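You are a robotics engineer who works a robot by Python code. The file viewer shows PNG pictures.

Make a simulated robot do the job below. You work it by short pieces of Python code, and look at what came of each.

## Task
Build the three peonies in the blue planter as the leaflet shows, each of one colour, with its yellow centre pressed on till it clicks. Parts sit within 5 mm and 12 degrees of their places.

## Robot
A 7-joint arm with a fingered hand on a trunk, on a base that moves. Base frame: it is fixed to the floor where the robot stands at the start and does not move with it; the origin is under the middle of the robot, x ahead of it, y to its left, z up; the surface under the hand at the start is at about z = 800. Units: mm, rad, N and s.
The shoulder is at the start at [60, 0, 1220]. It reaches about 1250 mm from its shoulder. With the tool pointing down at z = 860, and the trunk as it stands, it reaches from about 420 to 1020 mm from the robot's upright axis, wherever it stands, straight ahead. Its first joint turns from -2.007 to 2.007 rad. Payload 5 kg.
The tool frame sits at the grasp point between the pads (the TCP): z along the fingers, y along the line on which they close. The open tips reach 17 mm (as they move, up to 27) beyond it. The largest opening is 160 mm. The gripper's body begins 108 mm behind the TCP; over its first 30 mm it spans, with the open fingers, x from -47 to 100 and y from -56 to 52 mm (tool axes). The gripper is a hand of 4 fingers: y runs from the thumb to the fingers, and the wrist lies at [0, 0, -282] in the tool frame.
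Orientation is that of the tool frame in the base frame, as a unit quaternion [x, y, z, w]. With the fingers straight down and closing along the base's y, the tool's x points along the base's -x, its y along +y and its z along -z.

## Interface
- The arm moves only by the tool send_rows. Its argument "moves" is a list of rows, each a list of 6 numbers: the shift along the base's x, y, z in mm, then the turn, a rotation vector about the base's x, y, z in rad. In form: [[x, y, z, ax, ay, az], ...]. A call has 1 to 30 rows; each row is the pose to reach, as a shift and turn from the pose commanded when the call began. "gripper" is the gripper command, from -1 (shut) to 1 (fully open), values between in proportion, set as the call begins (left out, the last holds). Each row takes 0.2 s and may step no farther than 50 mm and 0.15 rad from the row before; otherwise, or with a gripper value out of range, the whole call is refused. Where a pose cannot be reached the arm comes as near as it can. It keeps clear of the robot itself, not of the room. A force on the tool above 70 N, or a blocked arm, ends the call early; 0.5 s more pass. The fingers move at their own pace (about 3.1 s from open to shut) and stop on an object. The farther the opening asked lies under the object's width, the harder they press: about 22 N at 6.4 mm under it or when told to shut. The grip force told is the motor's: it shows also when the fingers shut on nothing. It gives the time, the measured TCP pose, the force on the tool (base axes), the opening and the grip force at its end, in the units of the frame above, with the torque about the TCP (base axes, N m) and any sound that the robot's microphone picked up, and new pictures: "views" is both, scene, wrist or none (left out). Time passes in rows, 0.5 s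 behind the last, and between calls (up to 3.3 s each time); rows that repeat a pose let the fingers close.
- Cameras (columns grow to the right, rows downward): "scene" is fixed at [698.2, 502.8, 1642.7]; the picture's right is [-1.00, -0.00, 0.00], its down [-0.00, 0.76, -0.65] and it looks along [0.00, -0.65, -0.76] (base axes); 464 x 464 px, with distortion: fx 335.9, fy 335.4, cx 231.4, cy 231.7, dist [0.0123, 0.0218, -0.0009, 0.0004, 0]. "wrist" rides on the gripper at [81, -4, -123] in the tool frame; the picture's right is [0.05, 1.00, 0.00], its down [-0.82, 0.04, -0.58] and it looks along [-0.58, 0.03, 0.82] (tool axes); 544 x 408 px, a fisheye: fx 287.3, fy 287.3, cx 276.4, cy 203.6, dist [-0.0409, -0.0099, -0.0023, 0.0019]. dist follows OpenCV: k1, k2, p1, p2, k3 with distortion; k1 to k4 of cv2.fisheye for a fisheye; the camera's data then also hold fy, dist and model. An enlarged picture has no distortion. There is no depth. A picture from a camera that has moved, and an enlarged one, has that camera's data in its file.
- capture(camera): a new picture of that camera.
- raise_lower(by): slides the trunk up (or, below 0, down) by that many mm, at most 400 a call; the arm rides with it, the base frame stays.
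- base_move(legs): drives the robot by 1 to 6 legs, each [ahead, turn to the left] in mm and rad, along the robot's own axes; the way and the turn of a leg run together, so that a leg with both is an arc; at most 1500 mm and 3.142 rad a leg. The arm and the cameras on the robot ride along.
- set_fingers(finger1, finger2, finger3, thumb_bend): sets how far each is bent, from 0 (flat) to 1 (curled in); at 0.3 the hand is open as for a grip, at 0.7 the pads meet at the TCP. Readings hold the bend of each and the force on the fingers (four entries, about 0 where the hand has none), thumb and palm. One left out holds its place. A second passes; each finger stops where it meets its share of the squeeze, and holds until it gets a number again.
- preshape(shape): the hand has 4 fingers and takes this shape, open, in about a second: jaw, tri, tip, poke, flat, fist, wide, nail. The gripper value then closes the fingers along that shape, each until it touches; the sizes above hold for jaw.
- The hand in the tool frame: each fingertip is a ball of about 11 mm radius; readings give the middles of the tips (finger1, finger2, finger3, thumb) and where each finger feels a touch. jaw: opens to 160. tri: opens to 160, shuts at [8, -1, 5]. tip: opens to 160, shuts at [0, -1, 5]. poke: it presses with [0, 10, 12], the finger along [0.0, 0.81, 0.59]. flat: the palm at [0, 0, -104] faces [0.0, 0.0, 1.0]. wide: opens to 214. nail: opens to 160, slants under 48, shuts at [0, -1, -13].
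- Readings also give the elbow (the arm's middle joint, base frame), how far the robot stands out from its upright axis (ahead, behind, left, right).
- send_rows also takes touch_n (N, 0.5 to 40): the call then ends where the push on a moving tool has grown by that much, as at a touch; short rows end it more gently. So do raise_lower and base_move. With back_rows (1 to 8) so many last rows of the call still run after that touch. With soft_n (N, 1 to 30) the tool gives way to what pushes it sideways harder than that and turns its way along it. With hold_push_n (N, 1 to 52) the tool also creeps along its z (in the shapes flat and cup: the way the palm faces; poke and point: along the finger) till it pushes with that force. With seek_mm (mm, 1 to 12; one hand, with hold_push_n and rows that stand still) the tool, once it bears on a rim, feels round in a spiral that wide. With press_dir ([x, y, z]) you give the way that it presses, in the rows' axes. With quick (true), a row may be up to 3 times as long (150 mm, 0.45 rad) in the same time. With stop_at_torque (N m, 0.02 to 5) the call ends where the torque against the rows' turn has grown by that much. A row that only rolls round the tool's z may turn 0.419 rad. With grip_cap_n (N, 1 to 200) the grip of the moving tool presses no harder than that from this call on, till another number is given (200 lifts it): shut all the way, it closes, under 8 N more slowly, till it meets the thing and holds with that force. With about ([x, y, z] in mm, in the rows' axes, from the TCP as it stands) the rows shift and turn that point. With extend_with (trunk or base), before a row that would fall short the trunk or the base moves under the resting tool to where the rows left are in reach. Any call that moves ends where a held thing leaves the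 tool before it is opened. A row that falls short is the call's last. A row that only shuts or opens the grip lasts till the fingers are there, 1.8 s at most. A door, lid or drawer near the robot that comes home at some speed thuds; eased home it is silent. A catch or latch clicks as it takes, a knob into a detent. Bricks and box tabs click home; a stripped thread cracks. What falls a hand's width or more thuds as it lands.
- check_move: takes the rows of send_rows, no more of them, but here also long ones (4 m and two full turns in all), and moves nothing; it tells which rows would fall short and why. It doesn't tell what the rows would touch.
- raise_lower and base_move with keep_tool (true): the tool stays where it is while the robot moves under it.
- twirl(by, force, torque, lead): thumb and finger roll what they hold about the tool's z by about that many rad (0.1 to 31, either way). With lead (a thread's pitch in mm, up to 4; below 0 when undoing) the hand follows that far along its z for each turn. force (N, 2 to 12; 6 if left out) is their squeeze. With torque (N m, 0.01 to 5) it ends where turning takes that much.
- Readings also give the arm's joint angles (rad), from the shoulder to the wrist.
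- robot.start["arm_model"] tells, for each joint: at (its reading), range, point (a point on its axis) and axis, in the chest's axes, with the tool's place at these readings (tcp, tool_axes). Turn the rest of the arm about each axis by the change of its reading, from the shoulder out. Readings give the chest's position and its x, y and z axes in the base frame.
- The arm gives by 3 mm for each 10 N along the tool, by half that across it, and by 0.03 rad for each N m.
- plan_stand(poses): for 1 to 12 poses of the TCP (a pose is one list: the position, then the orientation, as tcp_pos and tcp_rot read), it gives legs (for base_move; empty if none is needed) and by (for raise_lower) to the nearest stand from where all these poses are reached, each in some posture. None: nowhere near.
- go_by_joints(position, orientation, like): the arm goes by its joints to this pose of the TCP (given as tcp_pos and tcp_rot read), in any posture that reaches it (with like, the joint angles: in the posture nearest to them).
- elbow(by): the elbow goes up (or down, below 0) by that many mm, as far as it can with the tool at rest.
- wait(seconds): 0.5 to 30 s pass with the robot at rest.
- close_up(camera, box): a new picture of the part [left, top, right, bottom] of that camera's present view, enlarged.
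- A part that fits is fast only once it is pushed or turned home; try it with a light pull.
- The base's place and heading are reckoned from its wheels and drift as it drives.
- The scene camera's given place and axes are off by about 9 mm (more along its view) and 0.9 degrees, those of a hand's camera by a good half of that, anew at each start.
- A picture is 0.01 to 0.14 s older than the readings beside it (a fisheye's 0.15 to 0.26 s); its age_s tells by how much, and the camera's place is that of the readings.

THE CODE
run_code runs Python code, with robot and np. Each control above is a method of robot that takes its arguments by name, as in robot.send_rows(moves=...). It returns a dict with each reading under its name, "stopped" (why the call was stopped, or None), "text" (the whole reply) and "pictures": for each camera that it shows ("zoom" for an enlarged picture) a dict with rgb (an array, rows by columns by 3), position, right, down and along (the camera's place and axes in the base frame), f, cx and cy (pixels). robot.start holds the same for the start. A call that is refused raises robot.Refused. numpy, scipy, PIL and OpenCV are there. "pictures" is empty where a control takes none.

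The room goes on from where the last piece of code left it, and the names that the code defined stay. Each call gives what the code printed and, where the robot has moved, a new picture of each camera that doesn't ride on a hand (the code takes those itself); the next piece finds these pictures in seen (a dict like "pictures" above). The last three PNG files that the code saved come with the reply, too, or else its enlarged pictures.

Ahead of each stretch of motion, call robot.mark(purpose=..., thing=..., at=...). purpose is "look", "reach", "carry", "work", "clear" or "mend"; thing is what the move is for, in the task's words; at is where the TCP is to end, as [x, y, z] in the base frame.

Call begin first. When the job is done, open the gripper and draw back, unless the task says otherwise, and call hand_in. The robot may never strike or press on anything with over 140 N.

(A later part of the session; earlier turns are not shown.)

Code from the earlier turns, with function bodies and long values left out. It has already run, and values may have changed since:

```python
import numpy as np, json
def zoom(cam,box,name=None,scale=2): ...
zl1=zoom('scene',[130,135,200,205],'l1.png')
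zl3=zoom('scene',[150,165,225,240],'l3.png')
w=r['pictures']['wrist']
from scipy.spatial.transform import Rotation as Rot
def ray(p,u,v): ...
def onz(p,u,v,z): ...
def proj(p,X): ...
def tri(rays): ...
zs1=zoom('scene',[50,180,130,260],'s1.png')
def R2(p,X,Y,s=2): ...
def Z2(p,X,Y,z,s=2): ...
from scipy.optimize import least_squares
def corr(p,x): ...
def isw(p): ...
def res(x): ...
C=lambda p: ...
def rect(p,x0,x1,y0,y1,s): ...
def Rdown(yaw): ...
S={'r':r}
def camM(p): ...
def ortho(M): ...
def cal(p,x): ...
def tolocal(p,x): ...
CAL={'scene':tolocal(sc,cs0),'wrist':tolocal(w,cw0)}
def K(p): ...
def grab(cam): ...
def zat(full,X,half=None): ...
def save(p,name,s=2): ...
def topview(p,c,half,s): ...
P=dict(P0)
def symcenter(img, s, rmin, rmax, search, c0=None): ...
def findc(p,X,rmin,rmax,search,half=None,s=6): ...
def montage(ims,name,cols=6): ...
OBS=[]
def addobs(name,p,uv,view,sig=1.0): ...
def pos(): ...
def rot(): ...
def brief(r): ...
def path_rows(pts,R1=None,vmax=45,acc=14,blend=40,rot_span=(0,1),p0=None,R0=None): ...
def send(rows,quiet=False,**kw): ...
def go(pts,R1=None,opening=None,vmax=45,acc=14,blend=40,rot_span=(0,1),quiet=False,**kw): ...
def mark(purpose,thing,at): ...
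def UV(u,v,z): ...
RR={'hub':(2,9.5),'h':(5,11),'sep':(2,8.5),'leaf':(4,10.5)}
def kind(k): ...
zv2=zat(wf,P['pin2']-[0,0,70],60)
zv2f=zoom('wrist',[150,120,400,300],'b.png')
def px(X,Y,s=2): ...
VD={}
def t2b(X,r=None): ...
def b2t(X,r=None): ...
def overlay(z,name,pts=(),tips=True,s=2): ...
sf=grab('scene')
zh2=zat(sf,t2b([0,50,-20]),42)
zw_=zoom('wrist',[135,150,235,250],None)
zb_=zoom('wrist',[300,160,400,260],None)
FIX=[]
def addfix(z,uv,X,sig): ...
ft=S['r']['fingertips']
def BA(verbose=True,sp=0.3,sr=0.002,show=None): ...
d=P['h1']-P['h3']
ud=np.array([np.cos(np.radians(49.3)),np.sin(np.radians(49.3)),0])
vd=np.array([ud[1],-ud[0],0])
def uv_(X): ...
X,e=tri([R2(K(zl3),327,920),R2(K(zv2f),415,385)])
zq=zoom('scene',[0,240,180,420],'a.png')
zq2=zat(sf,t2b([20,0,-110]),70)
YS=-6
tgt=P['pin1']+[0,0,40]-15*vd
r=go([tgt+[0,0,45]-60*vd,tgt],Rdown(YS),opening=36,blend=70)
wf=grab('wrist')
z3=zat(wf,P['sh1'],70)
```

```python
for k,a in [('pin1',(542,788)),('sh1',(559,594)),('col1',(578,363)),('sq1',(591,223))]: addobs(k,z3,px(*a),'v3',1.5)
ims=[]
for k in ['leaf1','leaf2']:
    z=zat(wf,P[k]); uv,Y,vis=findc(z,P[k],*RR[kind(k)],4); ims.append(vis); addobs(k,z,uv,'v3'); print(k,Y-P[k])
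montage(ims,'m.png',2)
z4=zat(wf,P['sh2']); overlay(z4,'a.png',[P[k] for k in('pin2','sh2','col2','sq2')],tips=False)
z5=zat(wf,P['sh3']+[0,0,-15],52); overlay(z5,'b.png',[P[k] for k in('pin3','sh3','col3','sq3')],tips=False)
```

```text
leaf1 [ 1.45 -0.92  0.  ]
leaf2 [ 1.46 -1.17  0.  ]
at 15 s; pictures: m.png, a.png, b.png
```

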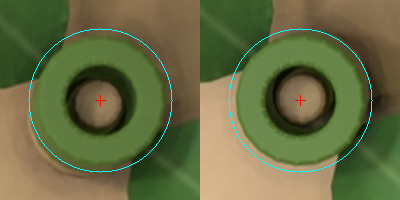

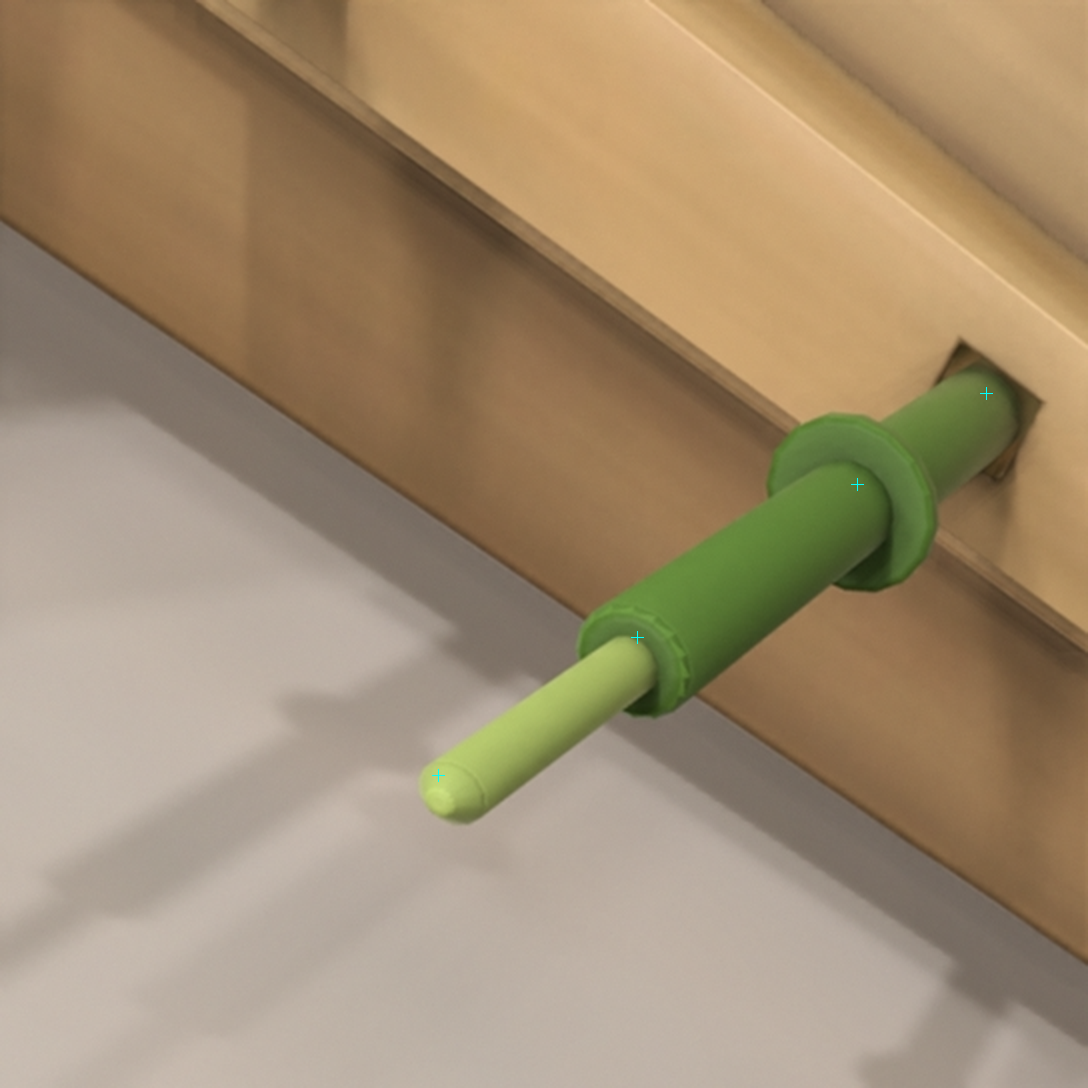

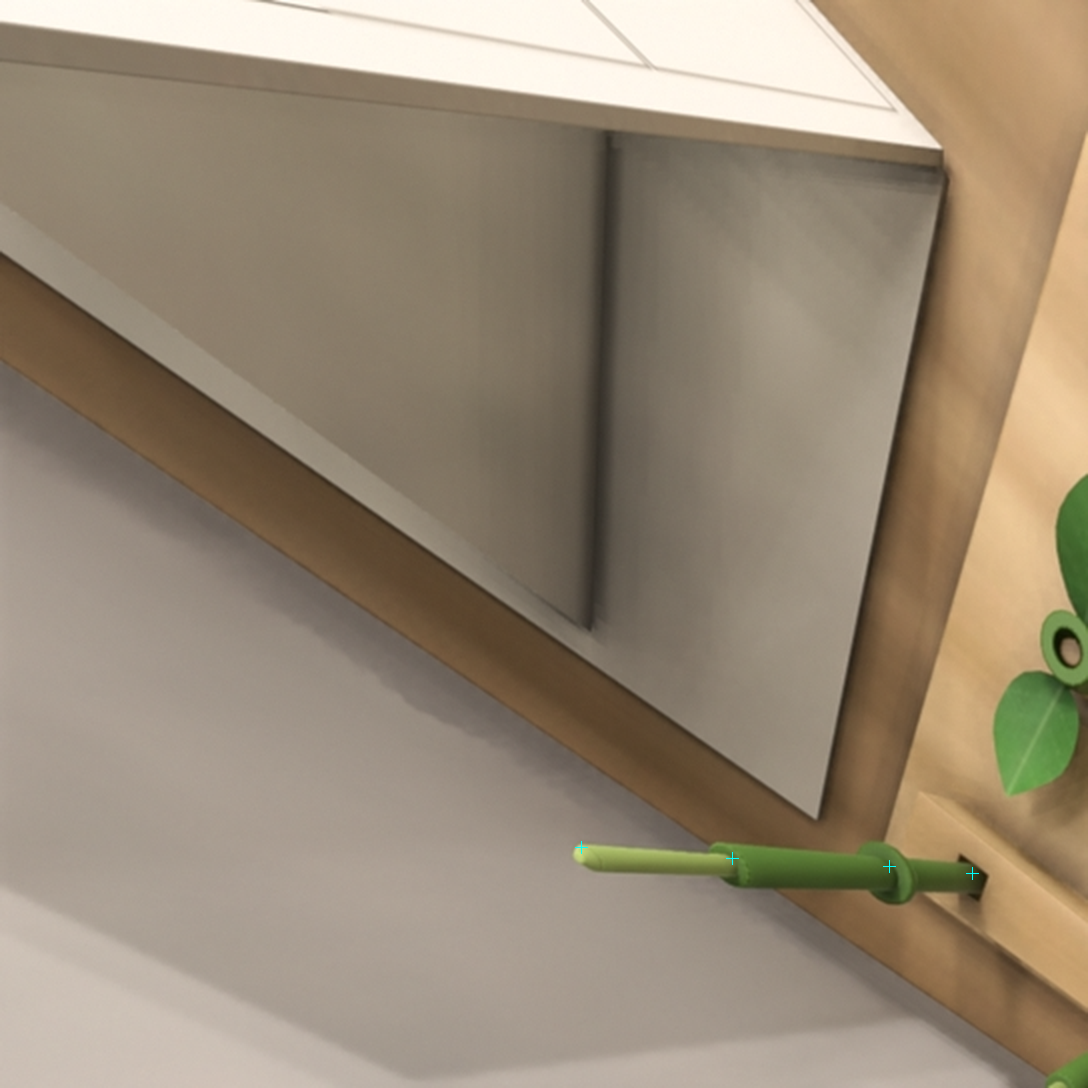

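```python
for k,a in [('pin2',(440,799)),('sh2',(632,661)),('col2',(851,504)),('sq2',(981,409))]: addobs(k,z4,px(*a),'v3',2.5)
for k,a in [('pin3',(579,855)),('sh3',(729,865)),('col3',(886,873)),('sq3',(972,877))]: addobs(k,z5,px(*a),'v3',2)
BA()
def diam(z,a,b,X,s=2):
    o1,d1=ray(K(z),*px(*a,s)); o2,d2=ray(K(z),*px(*b,s)); return np.linalg.norm(d1-d2)*np.linalg.norm(X-o1)
print('stem dia',diam(z3,(518,592),(601,596),P['sh1']),'pin',diam(z3,(519,772),(568,776),P['pin1']),'collar',diam(z3,(514,360),(642,365),P['col1']))
```

```text
cost 9.778393595907993 n 79
scene [  6.15   7.05 -12.21] [ 1.07 -0.74 -0.74] +- [1.91 2.38 1.74] [0.15 0.13 0.11]
wrist [ 1.12 -7.41  4.22] [-0.03  0.22 -0.25] +- [0.71 0.7  1.52] [0.14 0.13 0.15]
v1 [ 0.03 -0.06  0.02] [0.07 0.02 0.06]
v2 [-0.04  0.06 -0.02] [-0.07 -0.03 -0.13]
v3 [ 0.   -0.04  0.  ] [0.01 0.02 0.04]
bad [] fix [[-0.3, -0.3], [0.6, 0.5], [-0.4, 0.4], [0.7, -0.3], [0.1, 0.0], [0.5, 0.3]]
{'Lpink': [425.1, -328.3, 828.8], 'Mpurple': [483.6, -261.3, 828.8], 'Swhite': [542.2, -194.2, 828.8], 'Spurple': [500.3, -394.1, 828.8], 'Lwhite': [559.0, -327.0, 828.8], 'Mpink': [617.6, -260.0, 828.8], 'Mwhite': [575.8, -459.7, 828.8], 'Spink': [634.3, -392.7, 828.8], 'Lpurple': [692.9, -325.7, 828.8], 'h1': [783.5, 83.7, 867.8], 'h2': [702.2, 2.5, 867.8], 'h3': [620.8, -78.8, 867.8], 'sep1': [1039.0, 2.5, 828.7], 'sep2': [984.2, -62.2, 828.7], 'sep3': [929.4, -126.9, 828.7], 'leaf3': [1001.6, -188.3, 835.7], 'leaf1': [1111.4, -58.8, 835.6], 'leaf2': [1056.5, -123.6, 835.6], 'pin1': [1176.1, -113.7, 1009.8], 'pin2': [1121.2, -178.4, 1009.8], 'pin3': [1066.1, -243.0, 1009.8], 'sh1': [1176.1, -113.6, 972.4], 'sh2': [1121.3, -178.5, 972.3], 'sh3': [1066.3, -243.2, 972.4], 'col1': [1176.1, -113.7, 906.7], 'col2': [1121.3, -178.6, 906.7], 'col3':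 [1066.0, -242.9, 906.7], 'sq1': [1176.0, -113.5, 847.9], 'sq2': [1120.9, -178.1, 847.9], 'sq3': [1066.1, -243.0, 847.9]}
stem dia 8.639043519746311 pin 4.37448360876157 collar 16.681343189044952
at 15 s; pictures: none, as the robot has not moved
```

```python
PC=np.array([0.3,-1.0,0])
def tcp_for(X,R,z): 
    t=np.array(X,float)-R.apply(PC); t[2]=z; return t
def hold(n=1,**kw): return send([[0]*6]*n,**kw)
g=tcp_for(P['col1'],Rdown(YS),935)
r=go([g+[0,0,95],g],Rdown(YS),blend=20,vmax=30,acc=10,rot_span=(0,0.4))
print('stem in tool',b2t(P['col1']),b2t(P['pin1']))
wf=grab('wrist'); z=zat(wf,t2b([0,0,5]),80); overlay(z,'a.png',[P[k] for k in('pin1','sh1','col1','sq1')])
```

```text
clock:16.4 | tcp_pos:[1176.4, -112.4, 934.9] | tcp_rot:[0.051, 0.999, 0.0, -0.001] | contact_force:[0.8, -0.2, 0.2] | wrist_torque:[-0.03, 0.0, -0.04] | gripper_width:36.7 | gripper_force:0.1 | finger forces:[0.0, 0.1, 0.1, 0.1, 0.0, 0.0] | fingertips:[[30.2, 124.9, -15.1], [0.9, 28.3, 6.0], [-30.1, 125.0, -15.0], [0.3, -30.4, 3.5]]
   >> None ["joints allow a turn about the tool's z of: [5.411, -1.396]"]
stem in tool [ 0.07 -1.35 28.16] [  0.31  -1.33 -74.87]
at 16 s; pictures: scene, a.png
```

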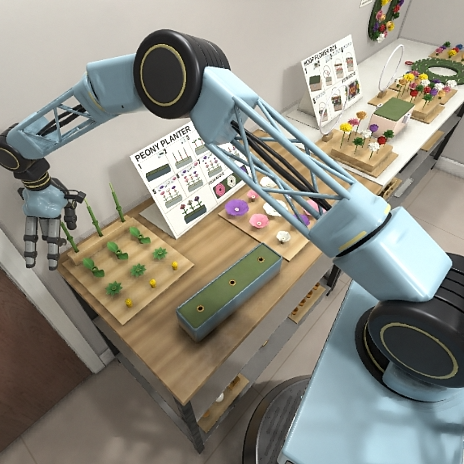

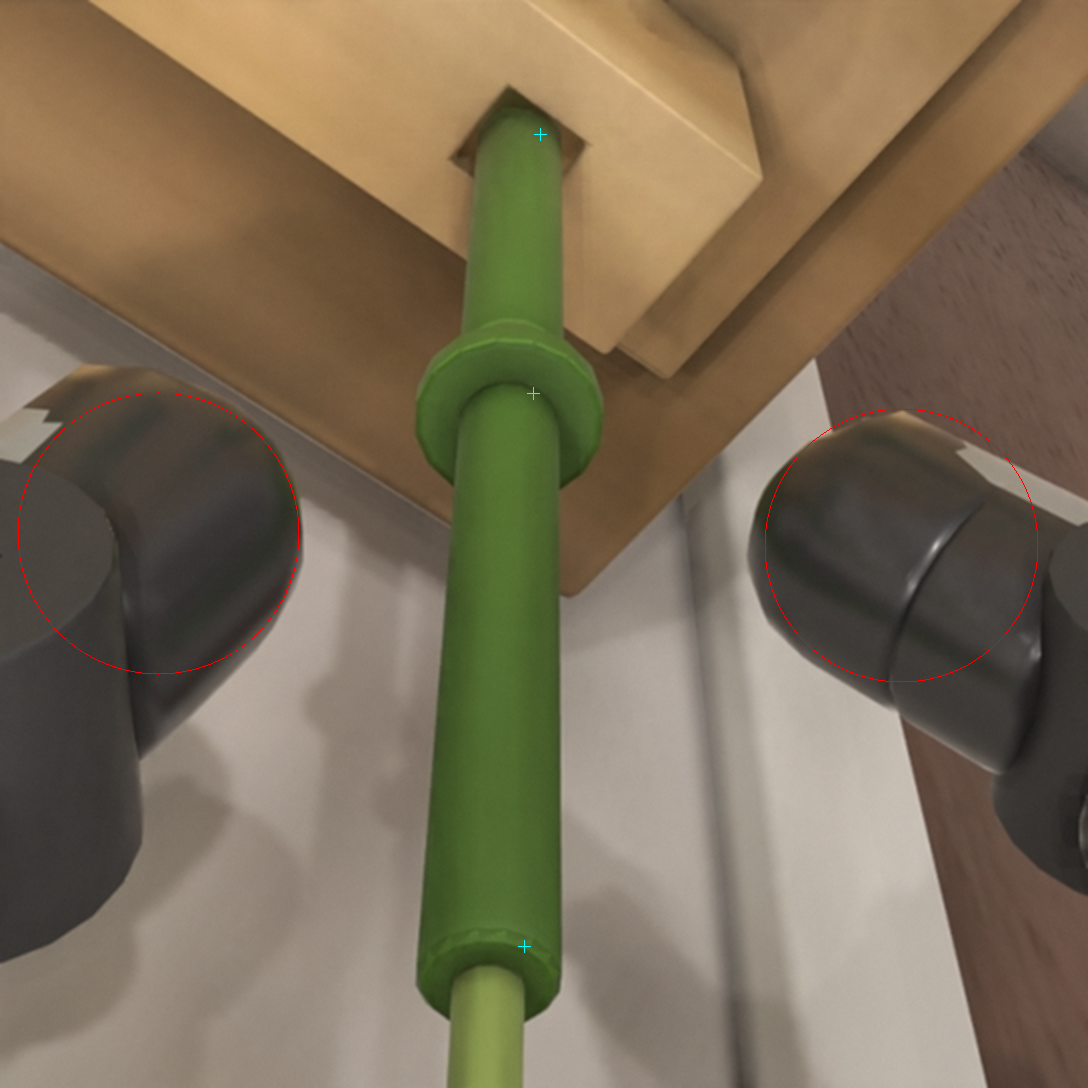

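```python
rc=robot.capture(camera='wrist'); print(rc['text']); print([k for k in rc])
w2=rc['pictures']['wrist']
print({k:v for k,v in w2.items() if k!='rgb'}); print({k:v for k,v in wf.items() if k!='rgb'}); print({k:v for k,v in z.items() if k!='rgb'})
# camera mount from the start
Rt=Rot.from_quat(robot.start['tcp_rot']); 
print(Rt.inv().apply(w['position']-np.array(robot.start['tcp_pos'])), Rt.inv().as_matrix()@camM(w))
print(b2t(wf['position']), rot().inv().as_matrix()@camM(wf))
w2['cam']='wrist'
z=zat(w2,t2b([0,0,5]),80); overlay(z,'a.png',[P[k] for k in('pin1','sh1','col1','sq1')])
```

```text
taken
['stopped', 'text', 'taken', 'pictures']
{'position': array([1096.2, -109.5, 1056.6]), 'right': array([ 0.05,  1.  , -0.  ]), 'down': array([ 0.82, -0.04,  0.58]), 'along': array([ 0.58, -0.03, -0.82]), 'f': 287.3, 'cx': 276.4, 'cy': 203.6, 'fy': 287.3, 'dist': array([-0.04, -0.01, -0.  ,  0.  ]), 'model': 'fisheye', 'age_s': 0.177}
{'position': array([1096.2, -109.5, 1056.6]), 'right': array([ 0.05,  1.  , -0.  ]), 'down': array([ 0.82, -0.04,  0.58]), 'along': array([ 0.58, -0.03, -0.82]), 'f': 287.3, 'cx': 276.4, 'cy': 203.6, 'fy': 287.3, 'dist': array([-0.04, -0.01, -0.  ,  0.  ]), 'model': 'fisheye', 'age_s': 0.177, 'cam': 'wrist'}
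{'position': array([1096.2, -109.5, 1056.6]), 'right': array([ 0.05,  1.  , -0.  ]), 'down': array([ 0.82, -0.04,  0.58]), 'along': array([ 0.58, -0.03, -0.82]), 'f': 918.0, 'cx': 276.8, 'cy': 274.0, 'age_s': 0.177, 'cam': 'wrist'}
[  80.88   -3.26 -122.08] [[ 0.05 -0.82 -0.58]
 [ 1.    0.04  0.03]
 [ 0.   -0.58  0.82]]
[  80.32   -5.29 -121.54] [[ 0.05 -0.81 -0.58]
 [ 1.    0.04  0.03]
 [ 0.   -0.58  0.82]]
at 16 s; pictures: a.png
```

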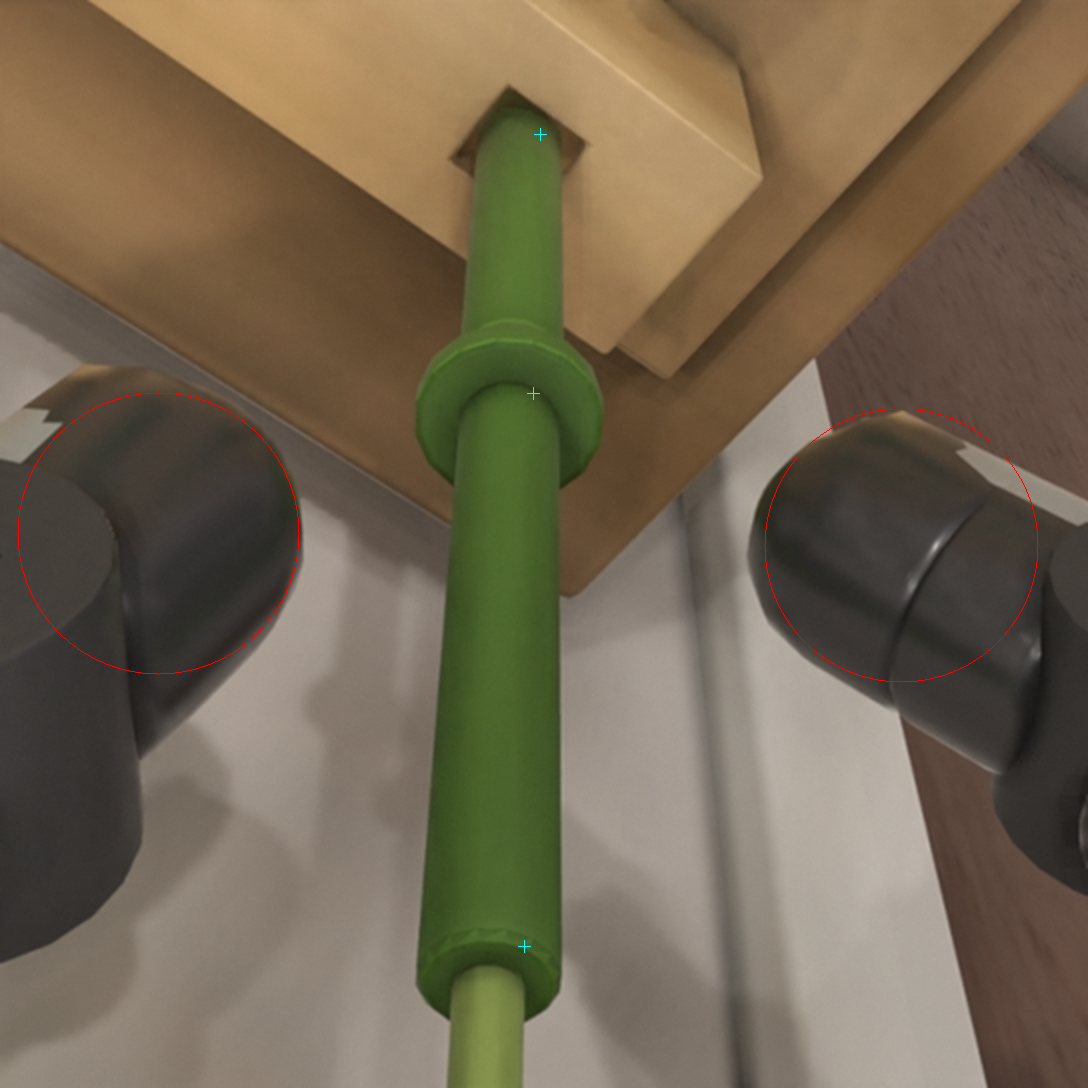

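```python
print(S['r']['tcp_pos'],S['r']['tcp_rot'],S['r']['joint angles'],S['r']['chest position'],S['r']['robot x, y, heading'])
r=robot.wait(seconds=0.5); S['r']=r
print(r['tcp_pos'],r['tcp_rot'],r['joint angles'],r['chest position'],r['robot x, y, heading'])
w3=grab('wrist'); print(w3['position'].tolist(),w3['right'].tolist(),w3['along'].tolist()); print(wf['position'].tolist(),wf['right'].tolist(),wf['along'].tolist())
print(b2t(w3['position']))
z=zat(w3,t2b([0,0,5]),80); overlay(z,'a.png',[P[k] for k in('pin1','sh1','col1','sq1')])
```

```text
[1176.4, -112.4, 934.9] [0.051, 0.999, 0.0, -0.001] [0.202, 1.07, 0.471, 1.134, -0.485, 1.028, -1.688] [364.1, 312.4, 1223.0] [352.9, 326.0, -0.517]
[1176.3, -112.6, 935.0] [0.051, 0.999, 0.0, -0.001] [0.202, 1.07, 0.471, 1.134, -0.485, 1.028, -1.688] [364.2, 312.3, 1222.9] [352.9, 326.0, -0.517]
[1096.1, -109.7, 1056.7] [0.0485, 0.9989, -0.0013] [0.577, -0.0291, -0.8163]
[1096.2, -109.5, 1056.6] [0.0485, 0.9989, -0.0012] [0.5767, -0.029, -0.8165]
[  80.32   -5.29 -121.54]
at 17 s; pictures: scene, a.png
```

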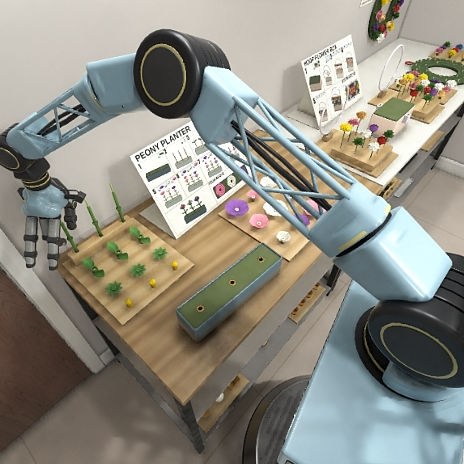

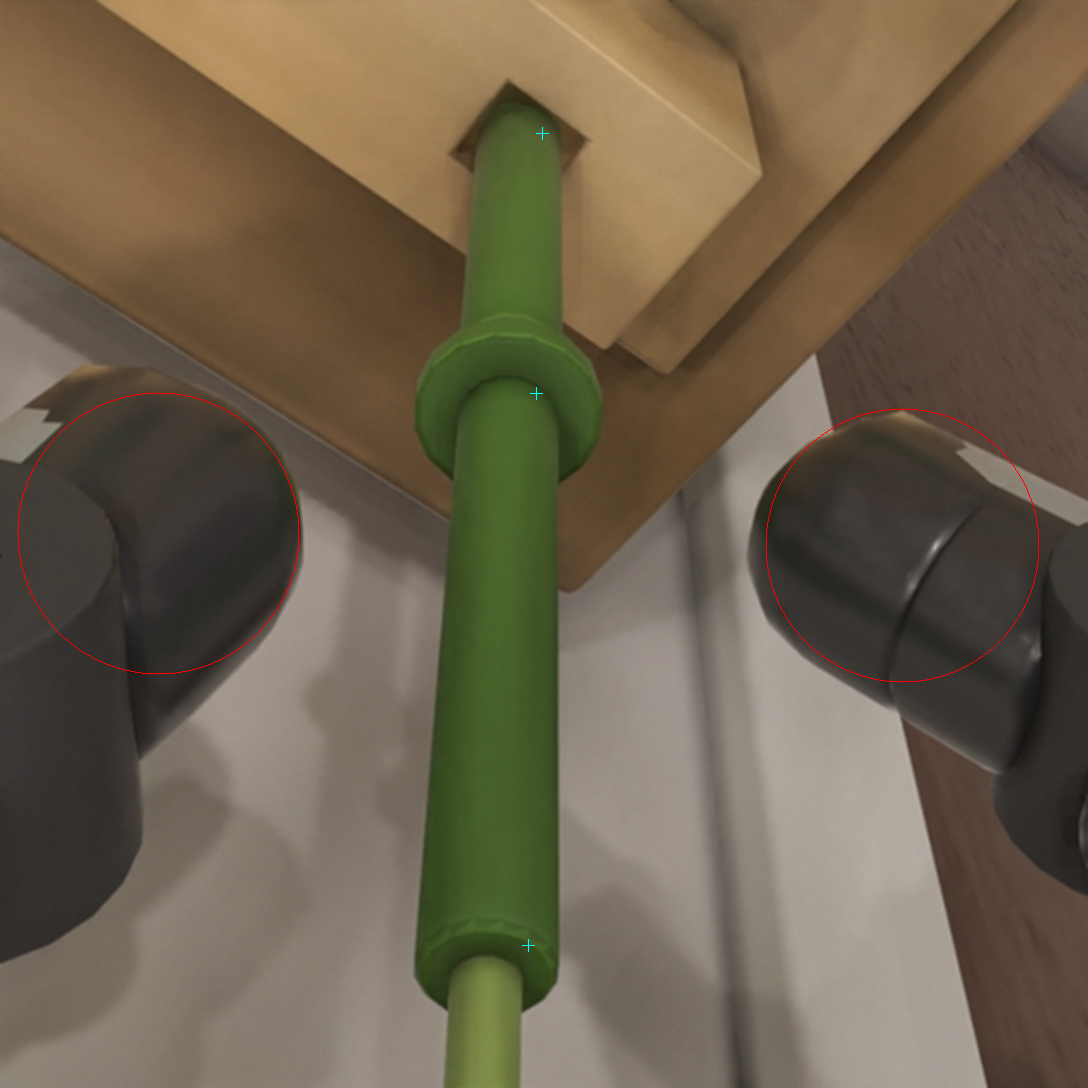

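```python
for k,a in [('sh1',(486,972)),('col1',(508,414)),('sq1',(519,150))]: addobs(k,z,px(*a),'v4',2)
TCPV={'v1':([584.3,-240.9,1123.7],[0.256,0.967,0,-0.002]),'v2':([796.4,-77.9,1109.9],[0.302,0.953,-0.003,0.001]),'v3':([1164.4,-103.7,1049.8],[0.052,0.999,0.004,-0.001]),'v4':(S['r']['tcp_pos'],S['r']['tcp_rot'])}
GV={}
for o in OBS:
    if o['view']!='s': GV[o['view']]=dict(o['p'])
Mt=[]
for v,(p_,q_) in list(TCPV.items())+[('v0',(robot.start['tcp_pos'],robot.start['tcp_rot']))]:
    g_=GV.get(v,w); R=Rot.from_quat(q_); Mt.append(R.inv()*Rot.from_matrix(ortho(camM(g_))))
    print(v,R.inv().apply(g_['position']-np.array(p_)), np.degrees((Mt[0].inv()*Mt[-1]).as_rotvec()))
print(Rot.concatenate(Mt).mean().as_matrix().round(4))
BA(sp=1.2,sr=0.004,show=['pin1','h1'])
for v,(p_,q_) in TCPV.items():
    c=cal(GV[v],CAL['wrist']+VD[v]); R=Rot.from_quat(q_)
    print(v,R.inv().apply(c['position']-np.array(p_)),np.degrees((Mt[0].inv()*R.inv()*Rot.from_matrix(camM(c))).as_rotvec()))
```

```text
v1 [  79.99   -4.78 -122.19] [0. 0. 0.]
v2 [  80.45   -3.68 -121.78] [0.1  0.05 0.19]
v3 [  82.16   -3.67 -121.53] [ 0.06  0.18 -0.06]
v4 [  80.32   -5.29 -121.54] [-0.09 -0.05 -0.07]
v0 [  80.88   -3.26 -122.08] [ 0.03 -0.06 -0.05]
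[[ 0.05 -0.81 -0.58]
 [ 1.    0.04  0.03]
 [-0.   -0.58  0.82]]
cost 10.090121124240166 n 82
scene [  5.24   7.46 -12.15] [ 1.09 -0.69 -0.6 ] +- [2.44 2.53 2.72] [0.16 0.16 0.15]
wrist [ 1.36 -7.6   4.24] [-0.06  0.15 -0.13] +- [0.78 0.78 1.67] [0.2  0.18 0.2 ]
v1 [ 0.14 -0.42  0.08] [0.07 0.01 0.07]
v2 [-0.25  0.13  0.12] [-0.1  -0.02 -0.14]
v3 [-0.99  0.16 -0.12] [-0.04 -0.03  0.06]
v4 [ 1.06 -1.   -0.07] [ 0.11  0.08 -0.01]
bad [] fix [[-0.3, -0.2], [0.6, 0.7], [-0.4, 0.3], [0.7, -0.3], [0.3, 0.1], [0.6, 0.4]]
{'pin1': [1176.2, -114.9, 1010.0], 'h1': [784.2, 83.5, 867.5]}
v1 [  84.11   -3.49 -114.03] [ 0.01  0.16 -0.07]
v2 [  84.1    -2.73 -113.92] [-0.06  0.18 -0.08]
v3 [  85.87   -3.48 -113.88] [-0.04  0.29 -0.13]
v4 [  85.04   -3.13 -113.16] [-0.04  0.17 -0.21]
at 17 s; pictures: none, as the robot has not moved
```

```python
MNT_R=Rot.concatenate(Mt).mean(); MNT_P=np.array([81,-4,-122.])
def retcp(p,tp,tq):
    R=Rot.from_quat(tq); Rg=Rot.from_matrix(ortho(camM(p)))
    Rm=Rot.concatenate([Rg,R*MNT_R]).mean(); Rt=Rm*MNT_R.inv()
    p['position']=np.array(tp)+Rt.apply(MNT_P); p['right'],p['down'],p['along']=Rm.as_matrix().T
    p['tcp']=np.array(tp,float); p['Rt']=Rt
    return p
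for o in OBS:
    if o['view']!='s': retcp(o['p'],*TCPV[o['view']])
for o in FIX:
    if o['p']['cam']=='wrist': retcp(o['p'],*TCPV['v2'])
def grab(cam):
    p=robot.capture(camera=cam)['pictures'][cam]; p['cam']=cam
    if cam=='wrist': retcp(p,S['r']['tcp_pos'],S['r']['tcp_rot'])
    return p
def zbox(cam,box):
    z=robot.close_up(camera=cam,box=[int(b) for b in box])['pictures']['zoom']; z['cam']=cam
    if cam=='wrist': retcp(z,S['r']['tcp_pos'],S['r']['tcp_rot'])
    return z
def zat(full,X,half=None):
    cam=full['cam']; u,v=proj(K(full),X)
    W,H=(464,464) if cam=='scene' else (544,408)
    if half is None: half=39 if cam=='scene' else 46
    u=int(round(min(max(u,half),W-half))); v=int(round(min(max(v,half),H-half)))
    return zbox(cam,[u-half,v-half,u+half,v+half])
VD.clear(); BA(sp=0.4,sr=0.0012,show=['pin1','col1','h1','h2','h3'])
wf=grab('wrist'); z=zat(wf,t2b([0,0,5]),80); overlay(z,'a.png',[P[k] for k in('pin1','sh1','col1','sq1')])
print(b2t(Z2(K(z),508,414,P['col1'][2])),b2t(Z2(K(z),486,972,P['sh1'][2])))
```

```text
cost 10.368833852085745 n 82
scene [  6.54   7.1  -14.11] [ 1.05 -0.77 -0.61] +- [1.79 2.32 1.58] [0.14 0.12 0.1 ]
wrist [ 1.73 -7.66  4.01] [-0.11  0.17 -0.13] +- [0.7  0.66 1.52] [0.11 0.1  0.12]
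v1 [-0.05 -0.11  0.01] [ 0.02 -0.02  0.02]
v2 [0.06 0.16 0.03] [-0.04  0.02 -0.03]
v3 [-0.02 -0.12 -0.11] [0.02 0.01 0.01]
v4 [ 0.03 -0.07  0.05] [-0.  0. -0.]
bad [] fix [[-0.6, -0.1], [0.7, 0.7], [-0.4, 0.4], [0.8, -0.3], [0.3, 0.0], [0.7, 0.4]]
{'pin1': [1177.2, -114.2, 1010.2], 'col1': [1177.4, -114.3, 906.9], 'h1': [784.1, 84.4, 867.9], 'h2': [702.5, 3.4, 867.9], 'h3': [620.9, -77.7, 867.9]}
[-2.24 -4.16 28.08] [ -2.08  -3.36 -37.78]
at 17 s; pictures: a.png
```

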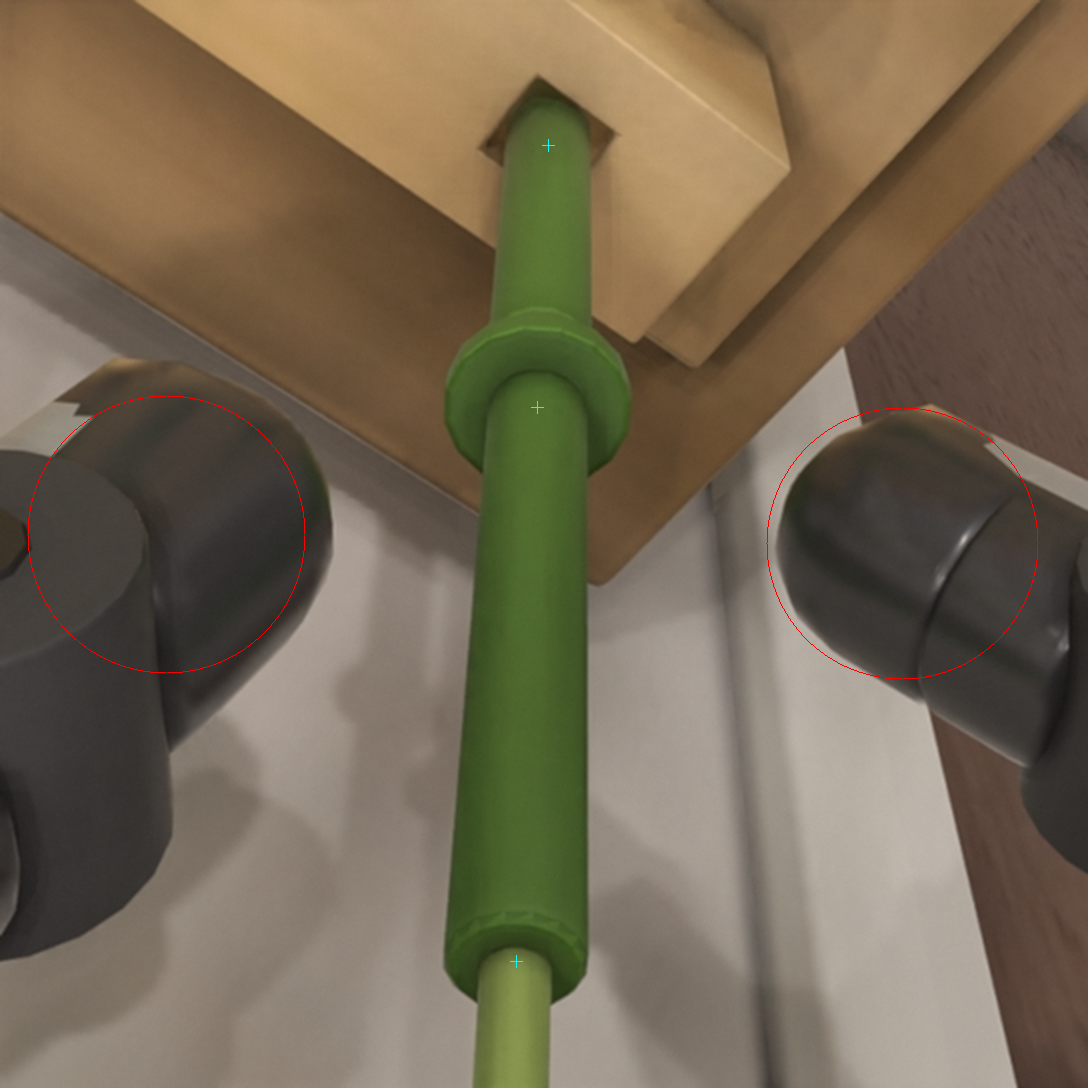

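```python
PC=np.array([0.3,-0.5,0])
g=tcp_for(P['col1'],Rdown(YS),935); d=g-pos(); print(d)
r=send([list(d)+[0,0,0]]*5,gripper=-1,grip_cap_n=12)
print(r['text'])
wf=grab('wrist'); z=zat(wf,t2b([0,0,5]),80); overlay(z,'a.png',[P[k] for k in('pin1','sh1','col1','sq1')])
```

```text
[ 1.46 -1.22  0.  ]
clock:18.3 | tcp_pos:[1177.8, -112.9, 934.5] | tcp_rot:[0.051, 0.999, 0.0, -0.001] | contact_force:[-0.4, -0.3, 0.6] | wrist_torque:[-0.03, -0.01, 0.02] | gripper_width:6.8 | gripper_force:3.2 | finger forces:[0.1, 1.2, 0.0, 0.1, 1.1, 0.1] | fingertips:[[30.2, 124.9, -15.1], [-0.2, 11.4, 7.0], [-30.1, 125.0, -15.0], [0.2, -17.7, 4.0]]
   >> None ['mean force: [-0.03, 0.28, -0.09]', 'touch: [-, [0.0, 3.3, 6.3], -, [1.3, -6.6, 3.9]]', "joints allow a turn about the tool's z of: [5.236, -1.396]"]
clock: 18.3
tcp_pos: [1177.8, -112.9, 934.5]
tcp_rot: [0.051, 0.999, 0.0, -0.001]
contact_force: [-0.4, -0.3, 0.6]
mean force: [-0.03, 0.28, -0.09]
wrist_torque: [-0.03, -0.01, 0.02]
gripper_width: 6.8
gripper_force: 3.2
shape: tip
bend: [0.01, 0.69, 0.01, 0.67]
finger forces: [0.1, 1.2, 0.0, 0.1, 1.1, 0.1]
fingertips: [[30.2, 124.9, -15.1], [-0.2, 11.4, 7.0], [-30.1, 125.0, -15.0], [0.2, -17.7, 4.0]]
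touch: [-, [0.0, 3.3, 6.3], -, [1.3, -6.6, 3.9]]
joint angles: [0.202, 1.073, 0.471, 1.127, -0.485, 1.031, -1.689]
elbow: [758.0, 7.7, 1426.4]
joints allow a turn about the tool's z of: [5.236, -1.396]
trunk travel left (down, up): [-575.0, 415.0]
robot x, y, heading: [352.9, 326.0, -0.517]
stands out: [996.0, 309.0, 350.0, 350.0]
chest position: [364.1, 312.3, 1222.9]
chest axes: [[0.8701, -0.4927, -0.0143], [0.4928, 0.8701, 0.0], [0.0124, -0.007, 0.9999]]
at 18 s; pictures: scene, a.png
```

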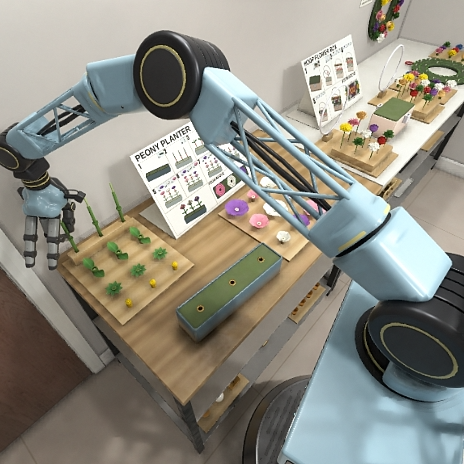

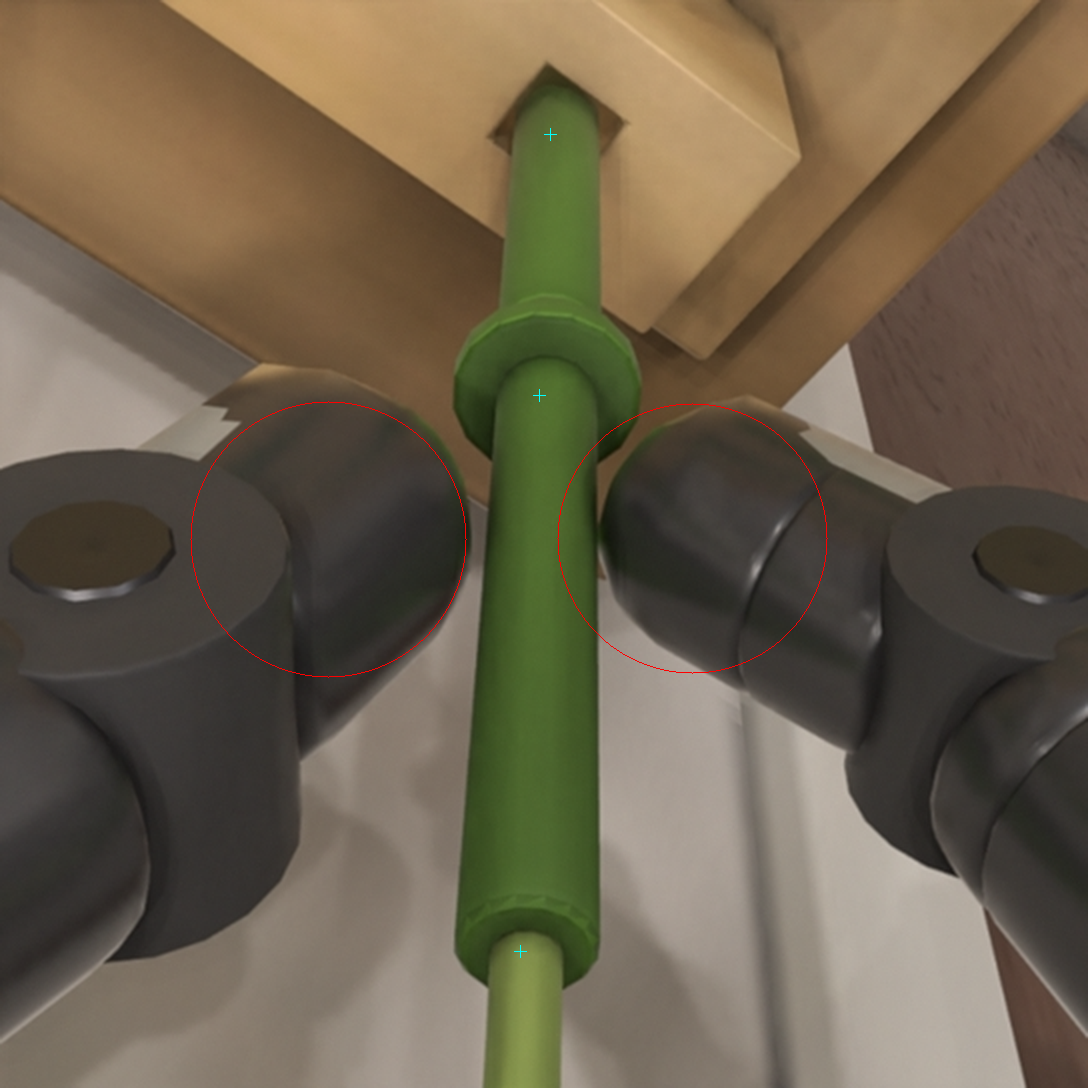

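```python
mark('carry','first stem to the right hole of the planter',[P['h3'][0],P['h3'][1],955])
p=pos()
r=send([[0]*6,[0,0,3,0,0,0],[0,0,10,0,0,0],[0,0,22,0,0,0],[0,0,38,0,0,0],[0,0,56,0,0,0],[0,0,70,0,0,0]])
```

```text
clock:20.2 | tcp_pos:[1177.2, -114.2, 1004.7] | tcp_rot:[0.051, 0.999, 0.0, -0.001] | contact_force:[0.1, -1.1, 0.2] | wrist_torque:[-0.01, -0.01, 0.02] | gripper_width:7.3 | gripper_force:12.3 | finger forces:[0.1, 9.2, 0.0, 0.0, 9.1, 0.0] | fingertips:[[29.6, 99.2, 2.6], [-0.1, 10.7, 6.0], [-30.0, 99.1, 3.2], [-0.4, -16.9, 2.6]]
   >> None ['touch: [-, [-0.4, 1.6, 4.4], -, [1.2, -6.3, 3.8]]', "joints allow a turn about the tool's z of: [5.236, -1.396]"]
at 20 s; pictures: scene
```

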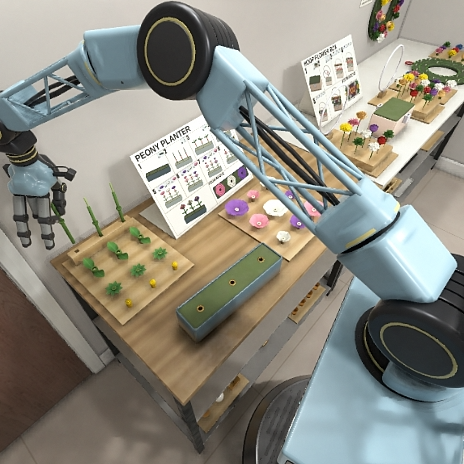

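```python
wf=grab('wrist'); sf=grab('scene')
za=zat(wf,t2b([0,0,20]),90); overlay(za,'a.png',[t2b([0.3,-1.5,zz]) for zz in (127,28,-37.5)],tips=False)
zs=zat(sf,t2b([0,0,70])); overlay(zs,'b.png',[t2b([0.3,-1.5,zz]) for zz in (127,28,-37.5)],tips=False)
print(S['r']['bend'])
```

```text
[0.23, 0.7, 0.23, 0.67]
at 20 s; pictures: a.png, b.png
```

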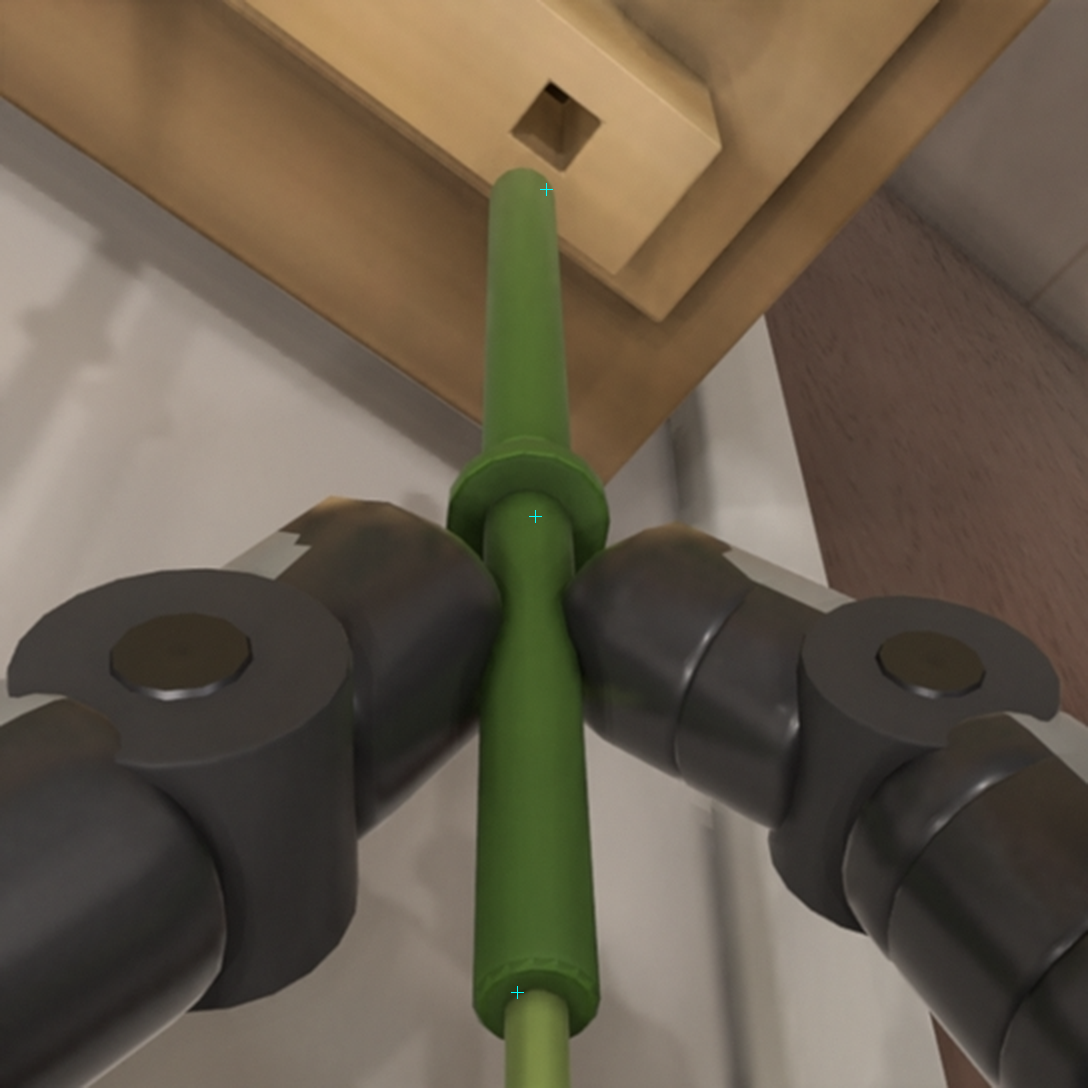

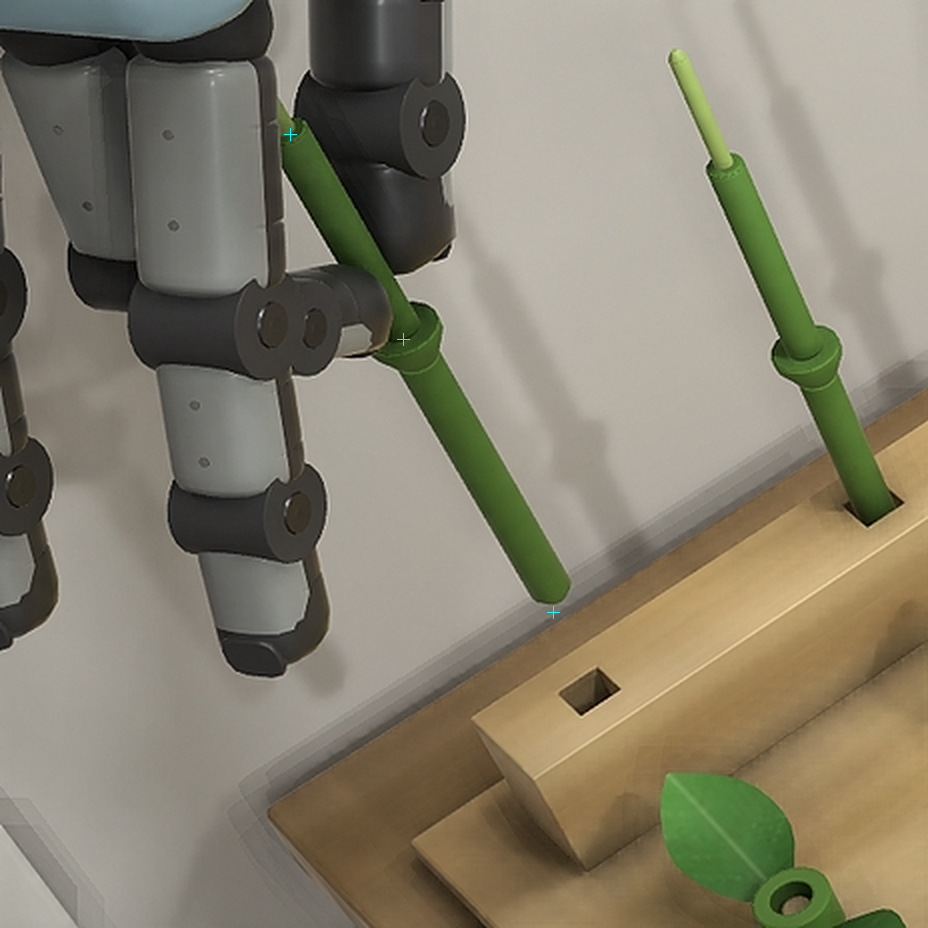

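```python
for nm,a,b in [('bot',(521,197),(551,587)),('col',(528,522),(407,337)),('sh',(537,1000),(290,131))]:
    X,e=tri([R2(K(za),*a),R2(K(zs),*b)]); print(nm,b2t(X),np.round(e,2),X)
print(b2t(Z2(K(za),528,522,pos()[2]-27.8)),b2t(Z2(K(za),537,1000,pos()[2]+37.8)))
```

```text
bot [  0.37  -5.19 121.67] [0.37 0.37] [1176.06 -119.32  883.03]
col [ 0.29 -2.27 27.79] [0.54 0.54] [1176.63 -116.42  976.91]
sh [  1.97  -0.15 -39.79] [0.1 0.1] [1175.3  -114.15 1044.5 ]
[-0.33 -2.16 27.8 ] [ -0.1   -0.08 -37.8 ]
at 20 s; pictures: none, as the robot has not moved
```

```python
def upright(yaw,axis_t):
    a=np.array(axis_t,float); a/=np.linalg.norm(a); c=np.cross(a,[0,0,1.]); ang=np.arcsin(np.linalg.norm(c))
    return Rdown(yaw)*Rot.from_rotvec(c/max(np.linalg.norm(c),1e-9)*ang)
def go2(pts,R1=None,settle=1,opening=None,vmax=45,acc=14,blend=40,rot_span=(0,1),quiet=False,**kw):
    if np.ndim(pts[0])==0: pts=[pts]
    rows=path_rows(pts,R1,vmax,acc,blend,rot_span); rows=(rows+[rows[-1]]*settle)[:30]
    if opening is not None: kw['gripper']=float(opening/80-1)
    return send(rows,quiet=quiet,**kw)
bot_t=np.array([0.2,-5.2,121.7]); ax_t=bot_t-np.array([-0.1,-0.1,-37.8])
YP=-41
R1=upright(YP,ax_t)
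t=P['h3']+[0,0,12]-R1.apply(bot_t); print(t)
p=pos()
r=go2([p+[0,0,35]-70*vd,t+[0,0,45]+40*vd,t],R1,blend=[50,45],rot_span=(0.15,0.9))
print(r['joint angles'],r['elbow'])
wf=grab('wrist'); sf=grab('scene')
za=zat(wf,P['h3']+[0,0,15]); overlay(za,'a.png',[t2b(bot_t),P['h3']],tips=False)
zs=zat(sf,P['h3']+[0,0,50]); overlay(zs,'b.png',[t2b(bot_t),P['h3']],tips=False)
```

```text
[ 621.77  -76.69 1001.69]
clock:23.7 | tcp_pos:[622.2, -76.8, 1001.5] | tcp_rot:[0.35, 0.937, 0.012, 0.007] | contact_force:[0.6, 0.3, -1.1] | wrist_torque:[-0.01, 0.02, 0.0] | gripper_width:7.2 | gripper_force:12.5 | finger forces:[0.0, 9.0, 0.0, 0.1, 9.0, 0.0] | fingertips:[[29.6, 99.2, 2.6], [0.6, 9.9, 5.5], [-30.0, 99.1, 3.2], [0.3, -16.3, 3.5]]
   >> None ['touch: [-, [0.2, 3.0, 5.1], -, [0.9, -7.0, 4.2]]', "joints allow a turn about the tool's z of: [6.109, -2.269]"]
[0.934, 0.309, 0.414, 2.423, -0.211, 0.435, -1.719] [441.9, 104.3, 1680.0]
at 24 s; pictures: scene, a.png, b.png
```

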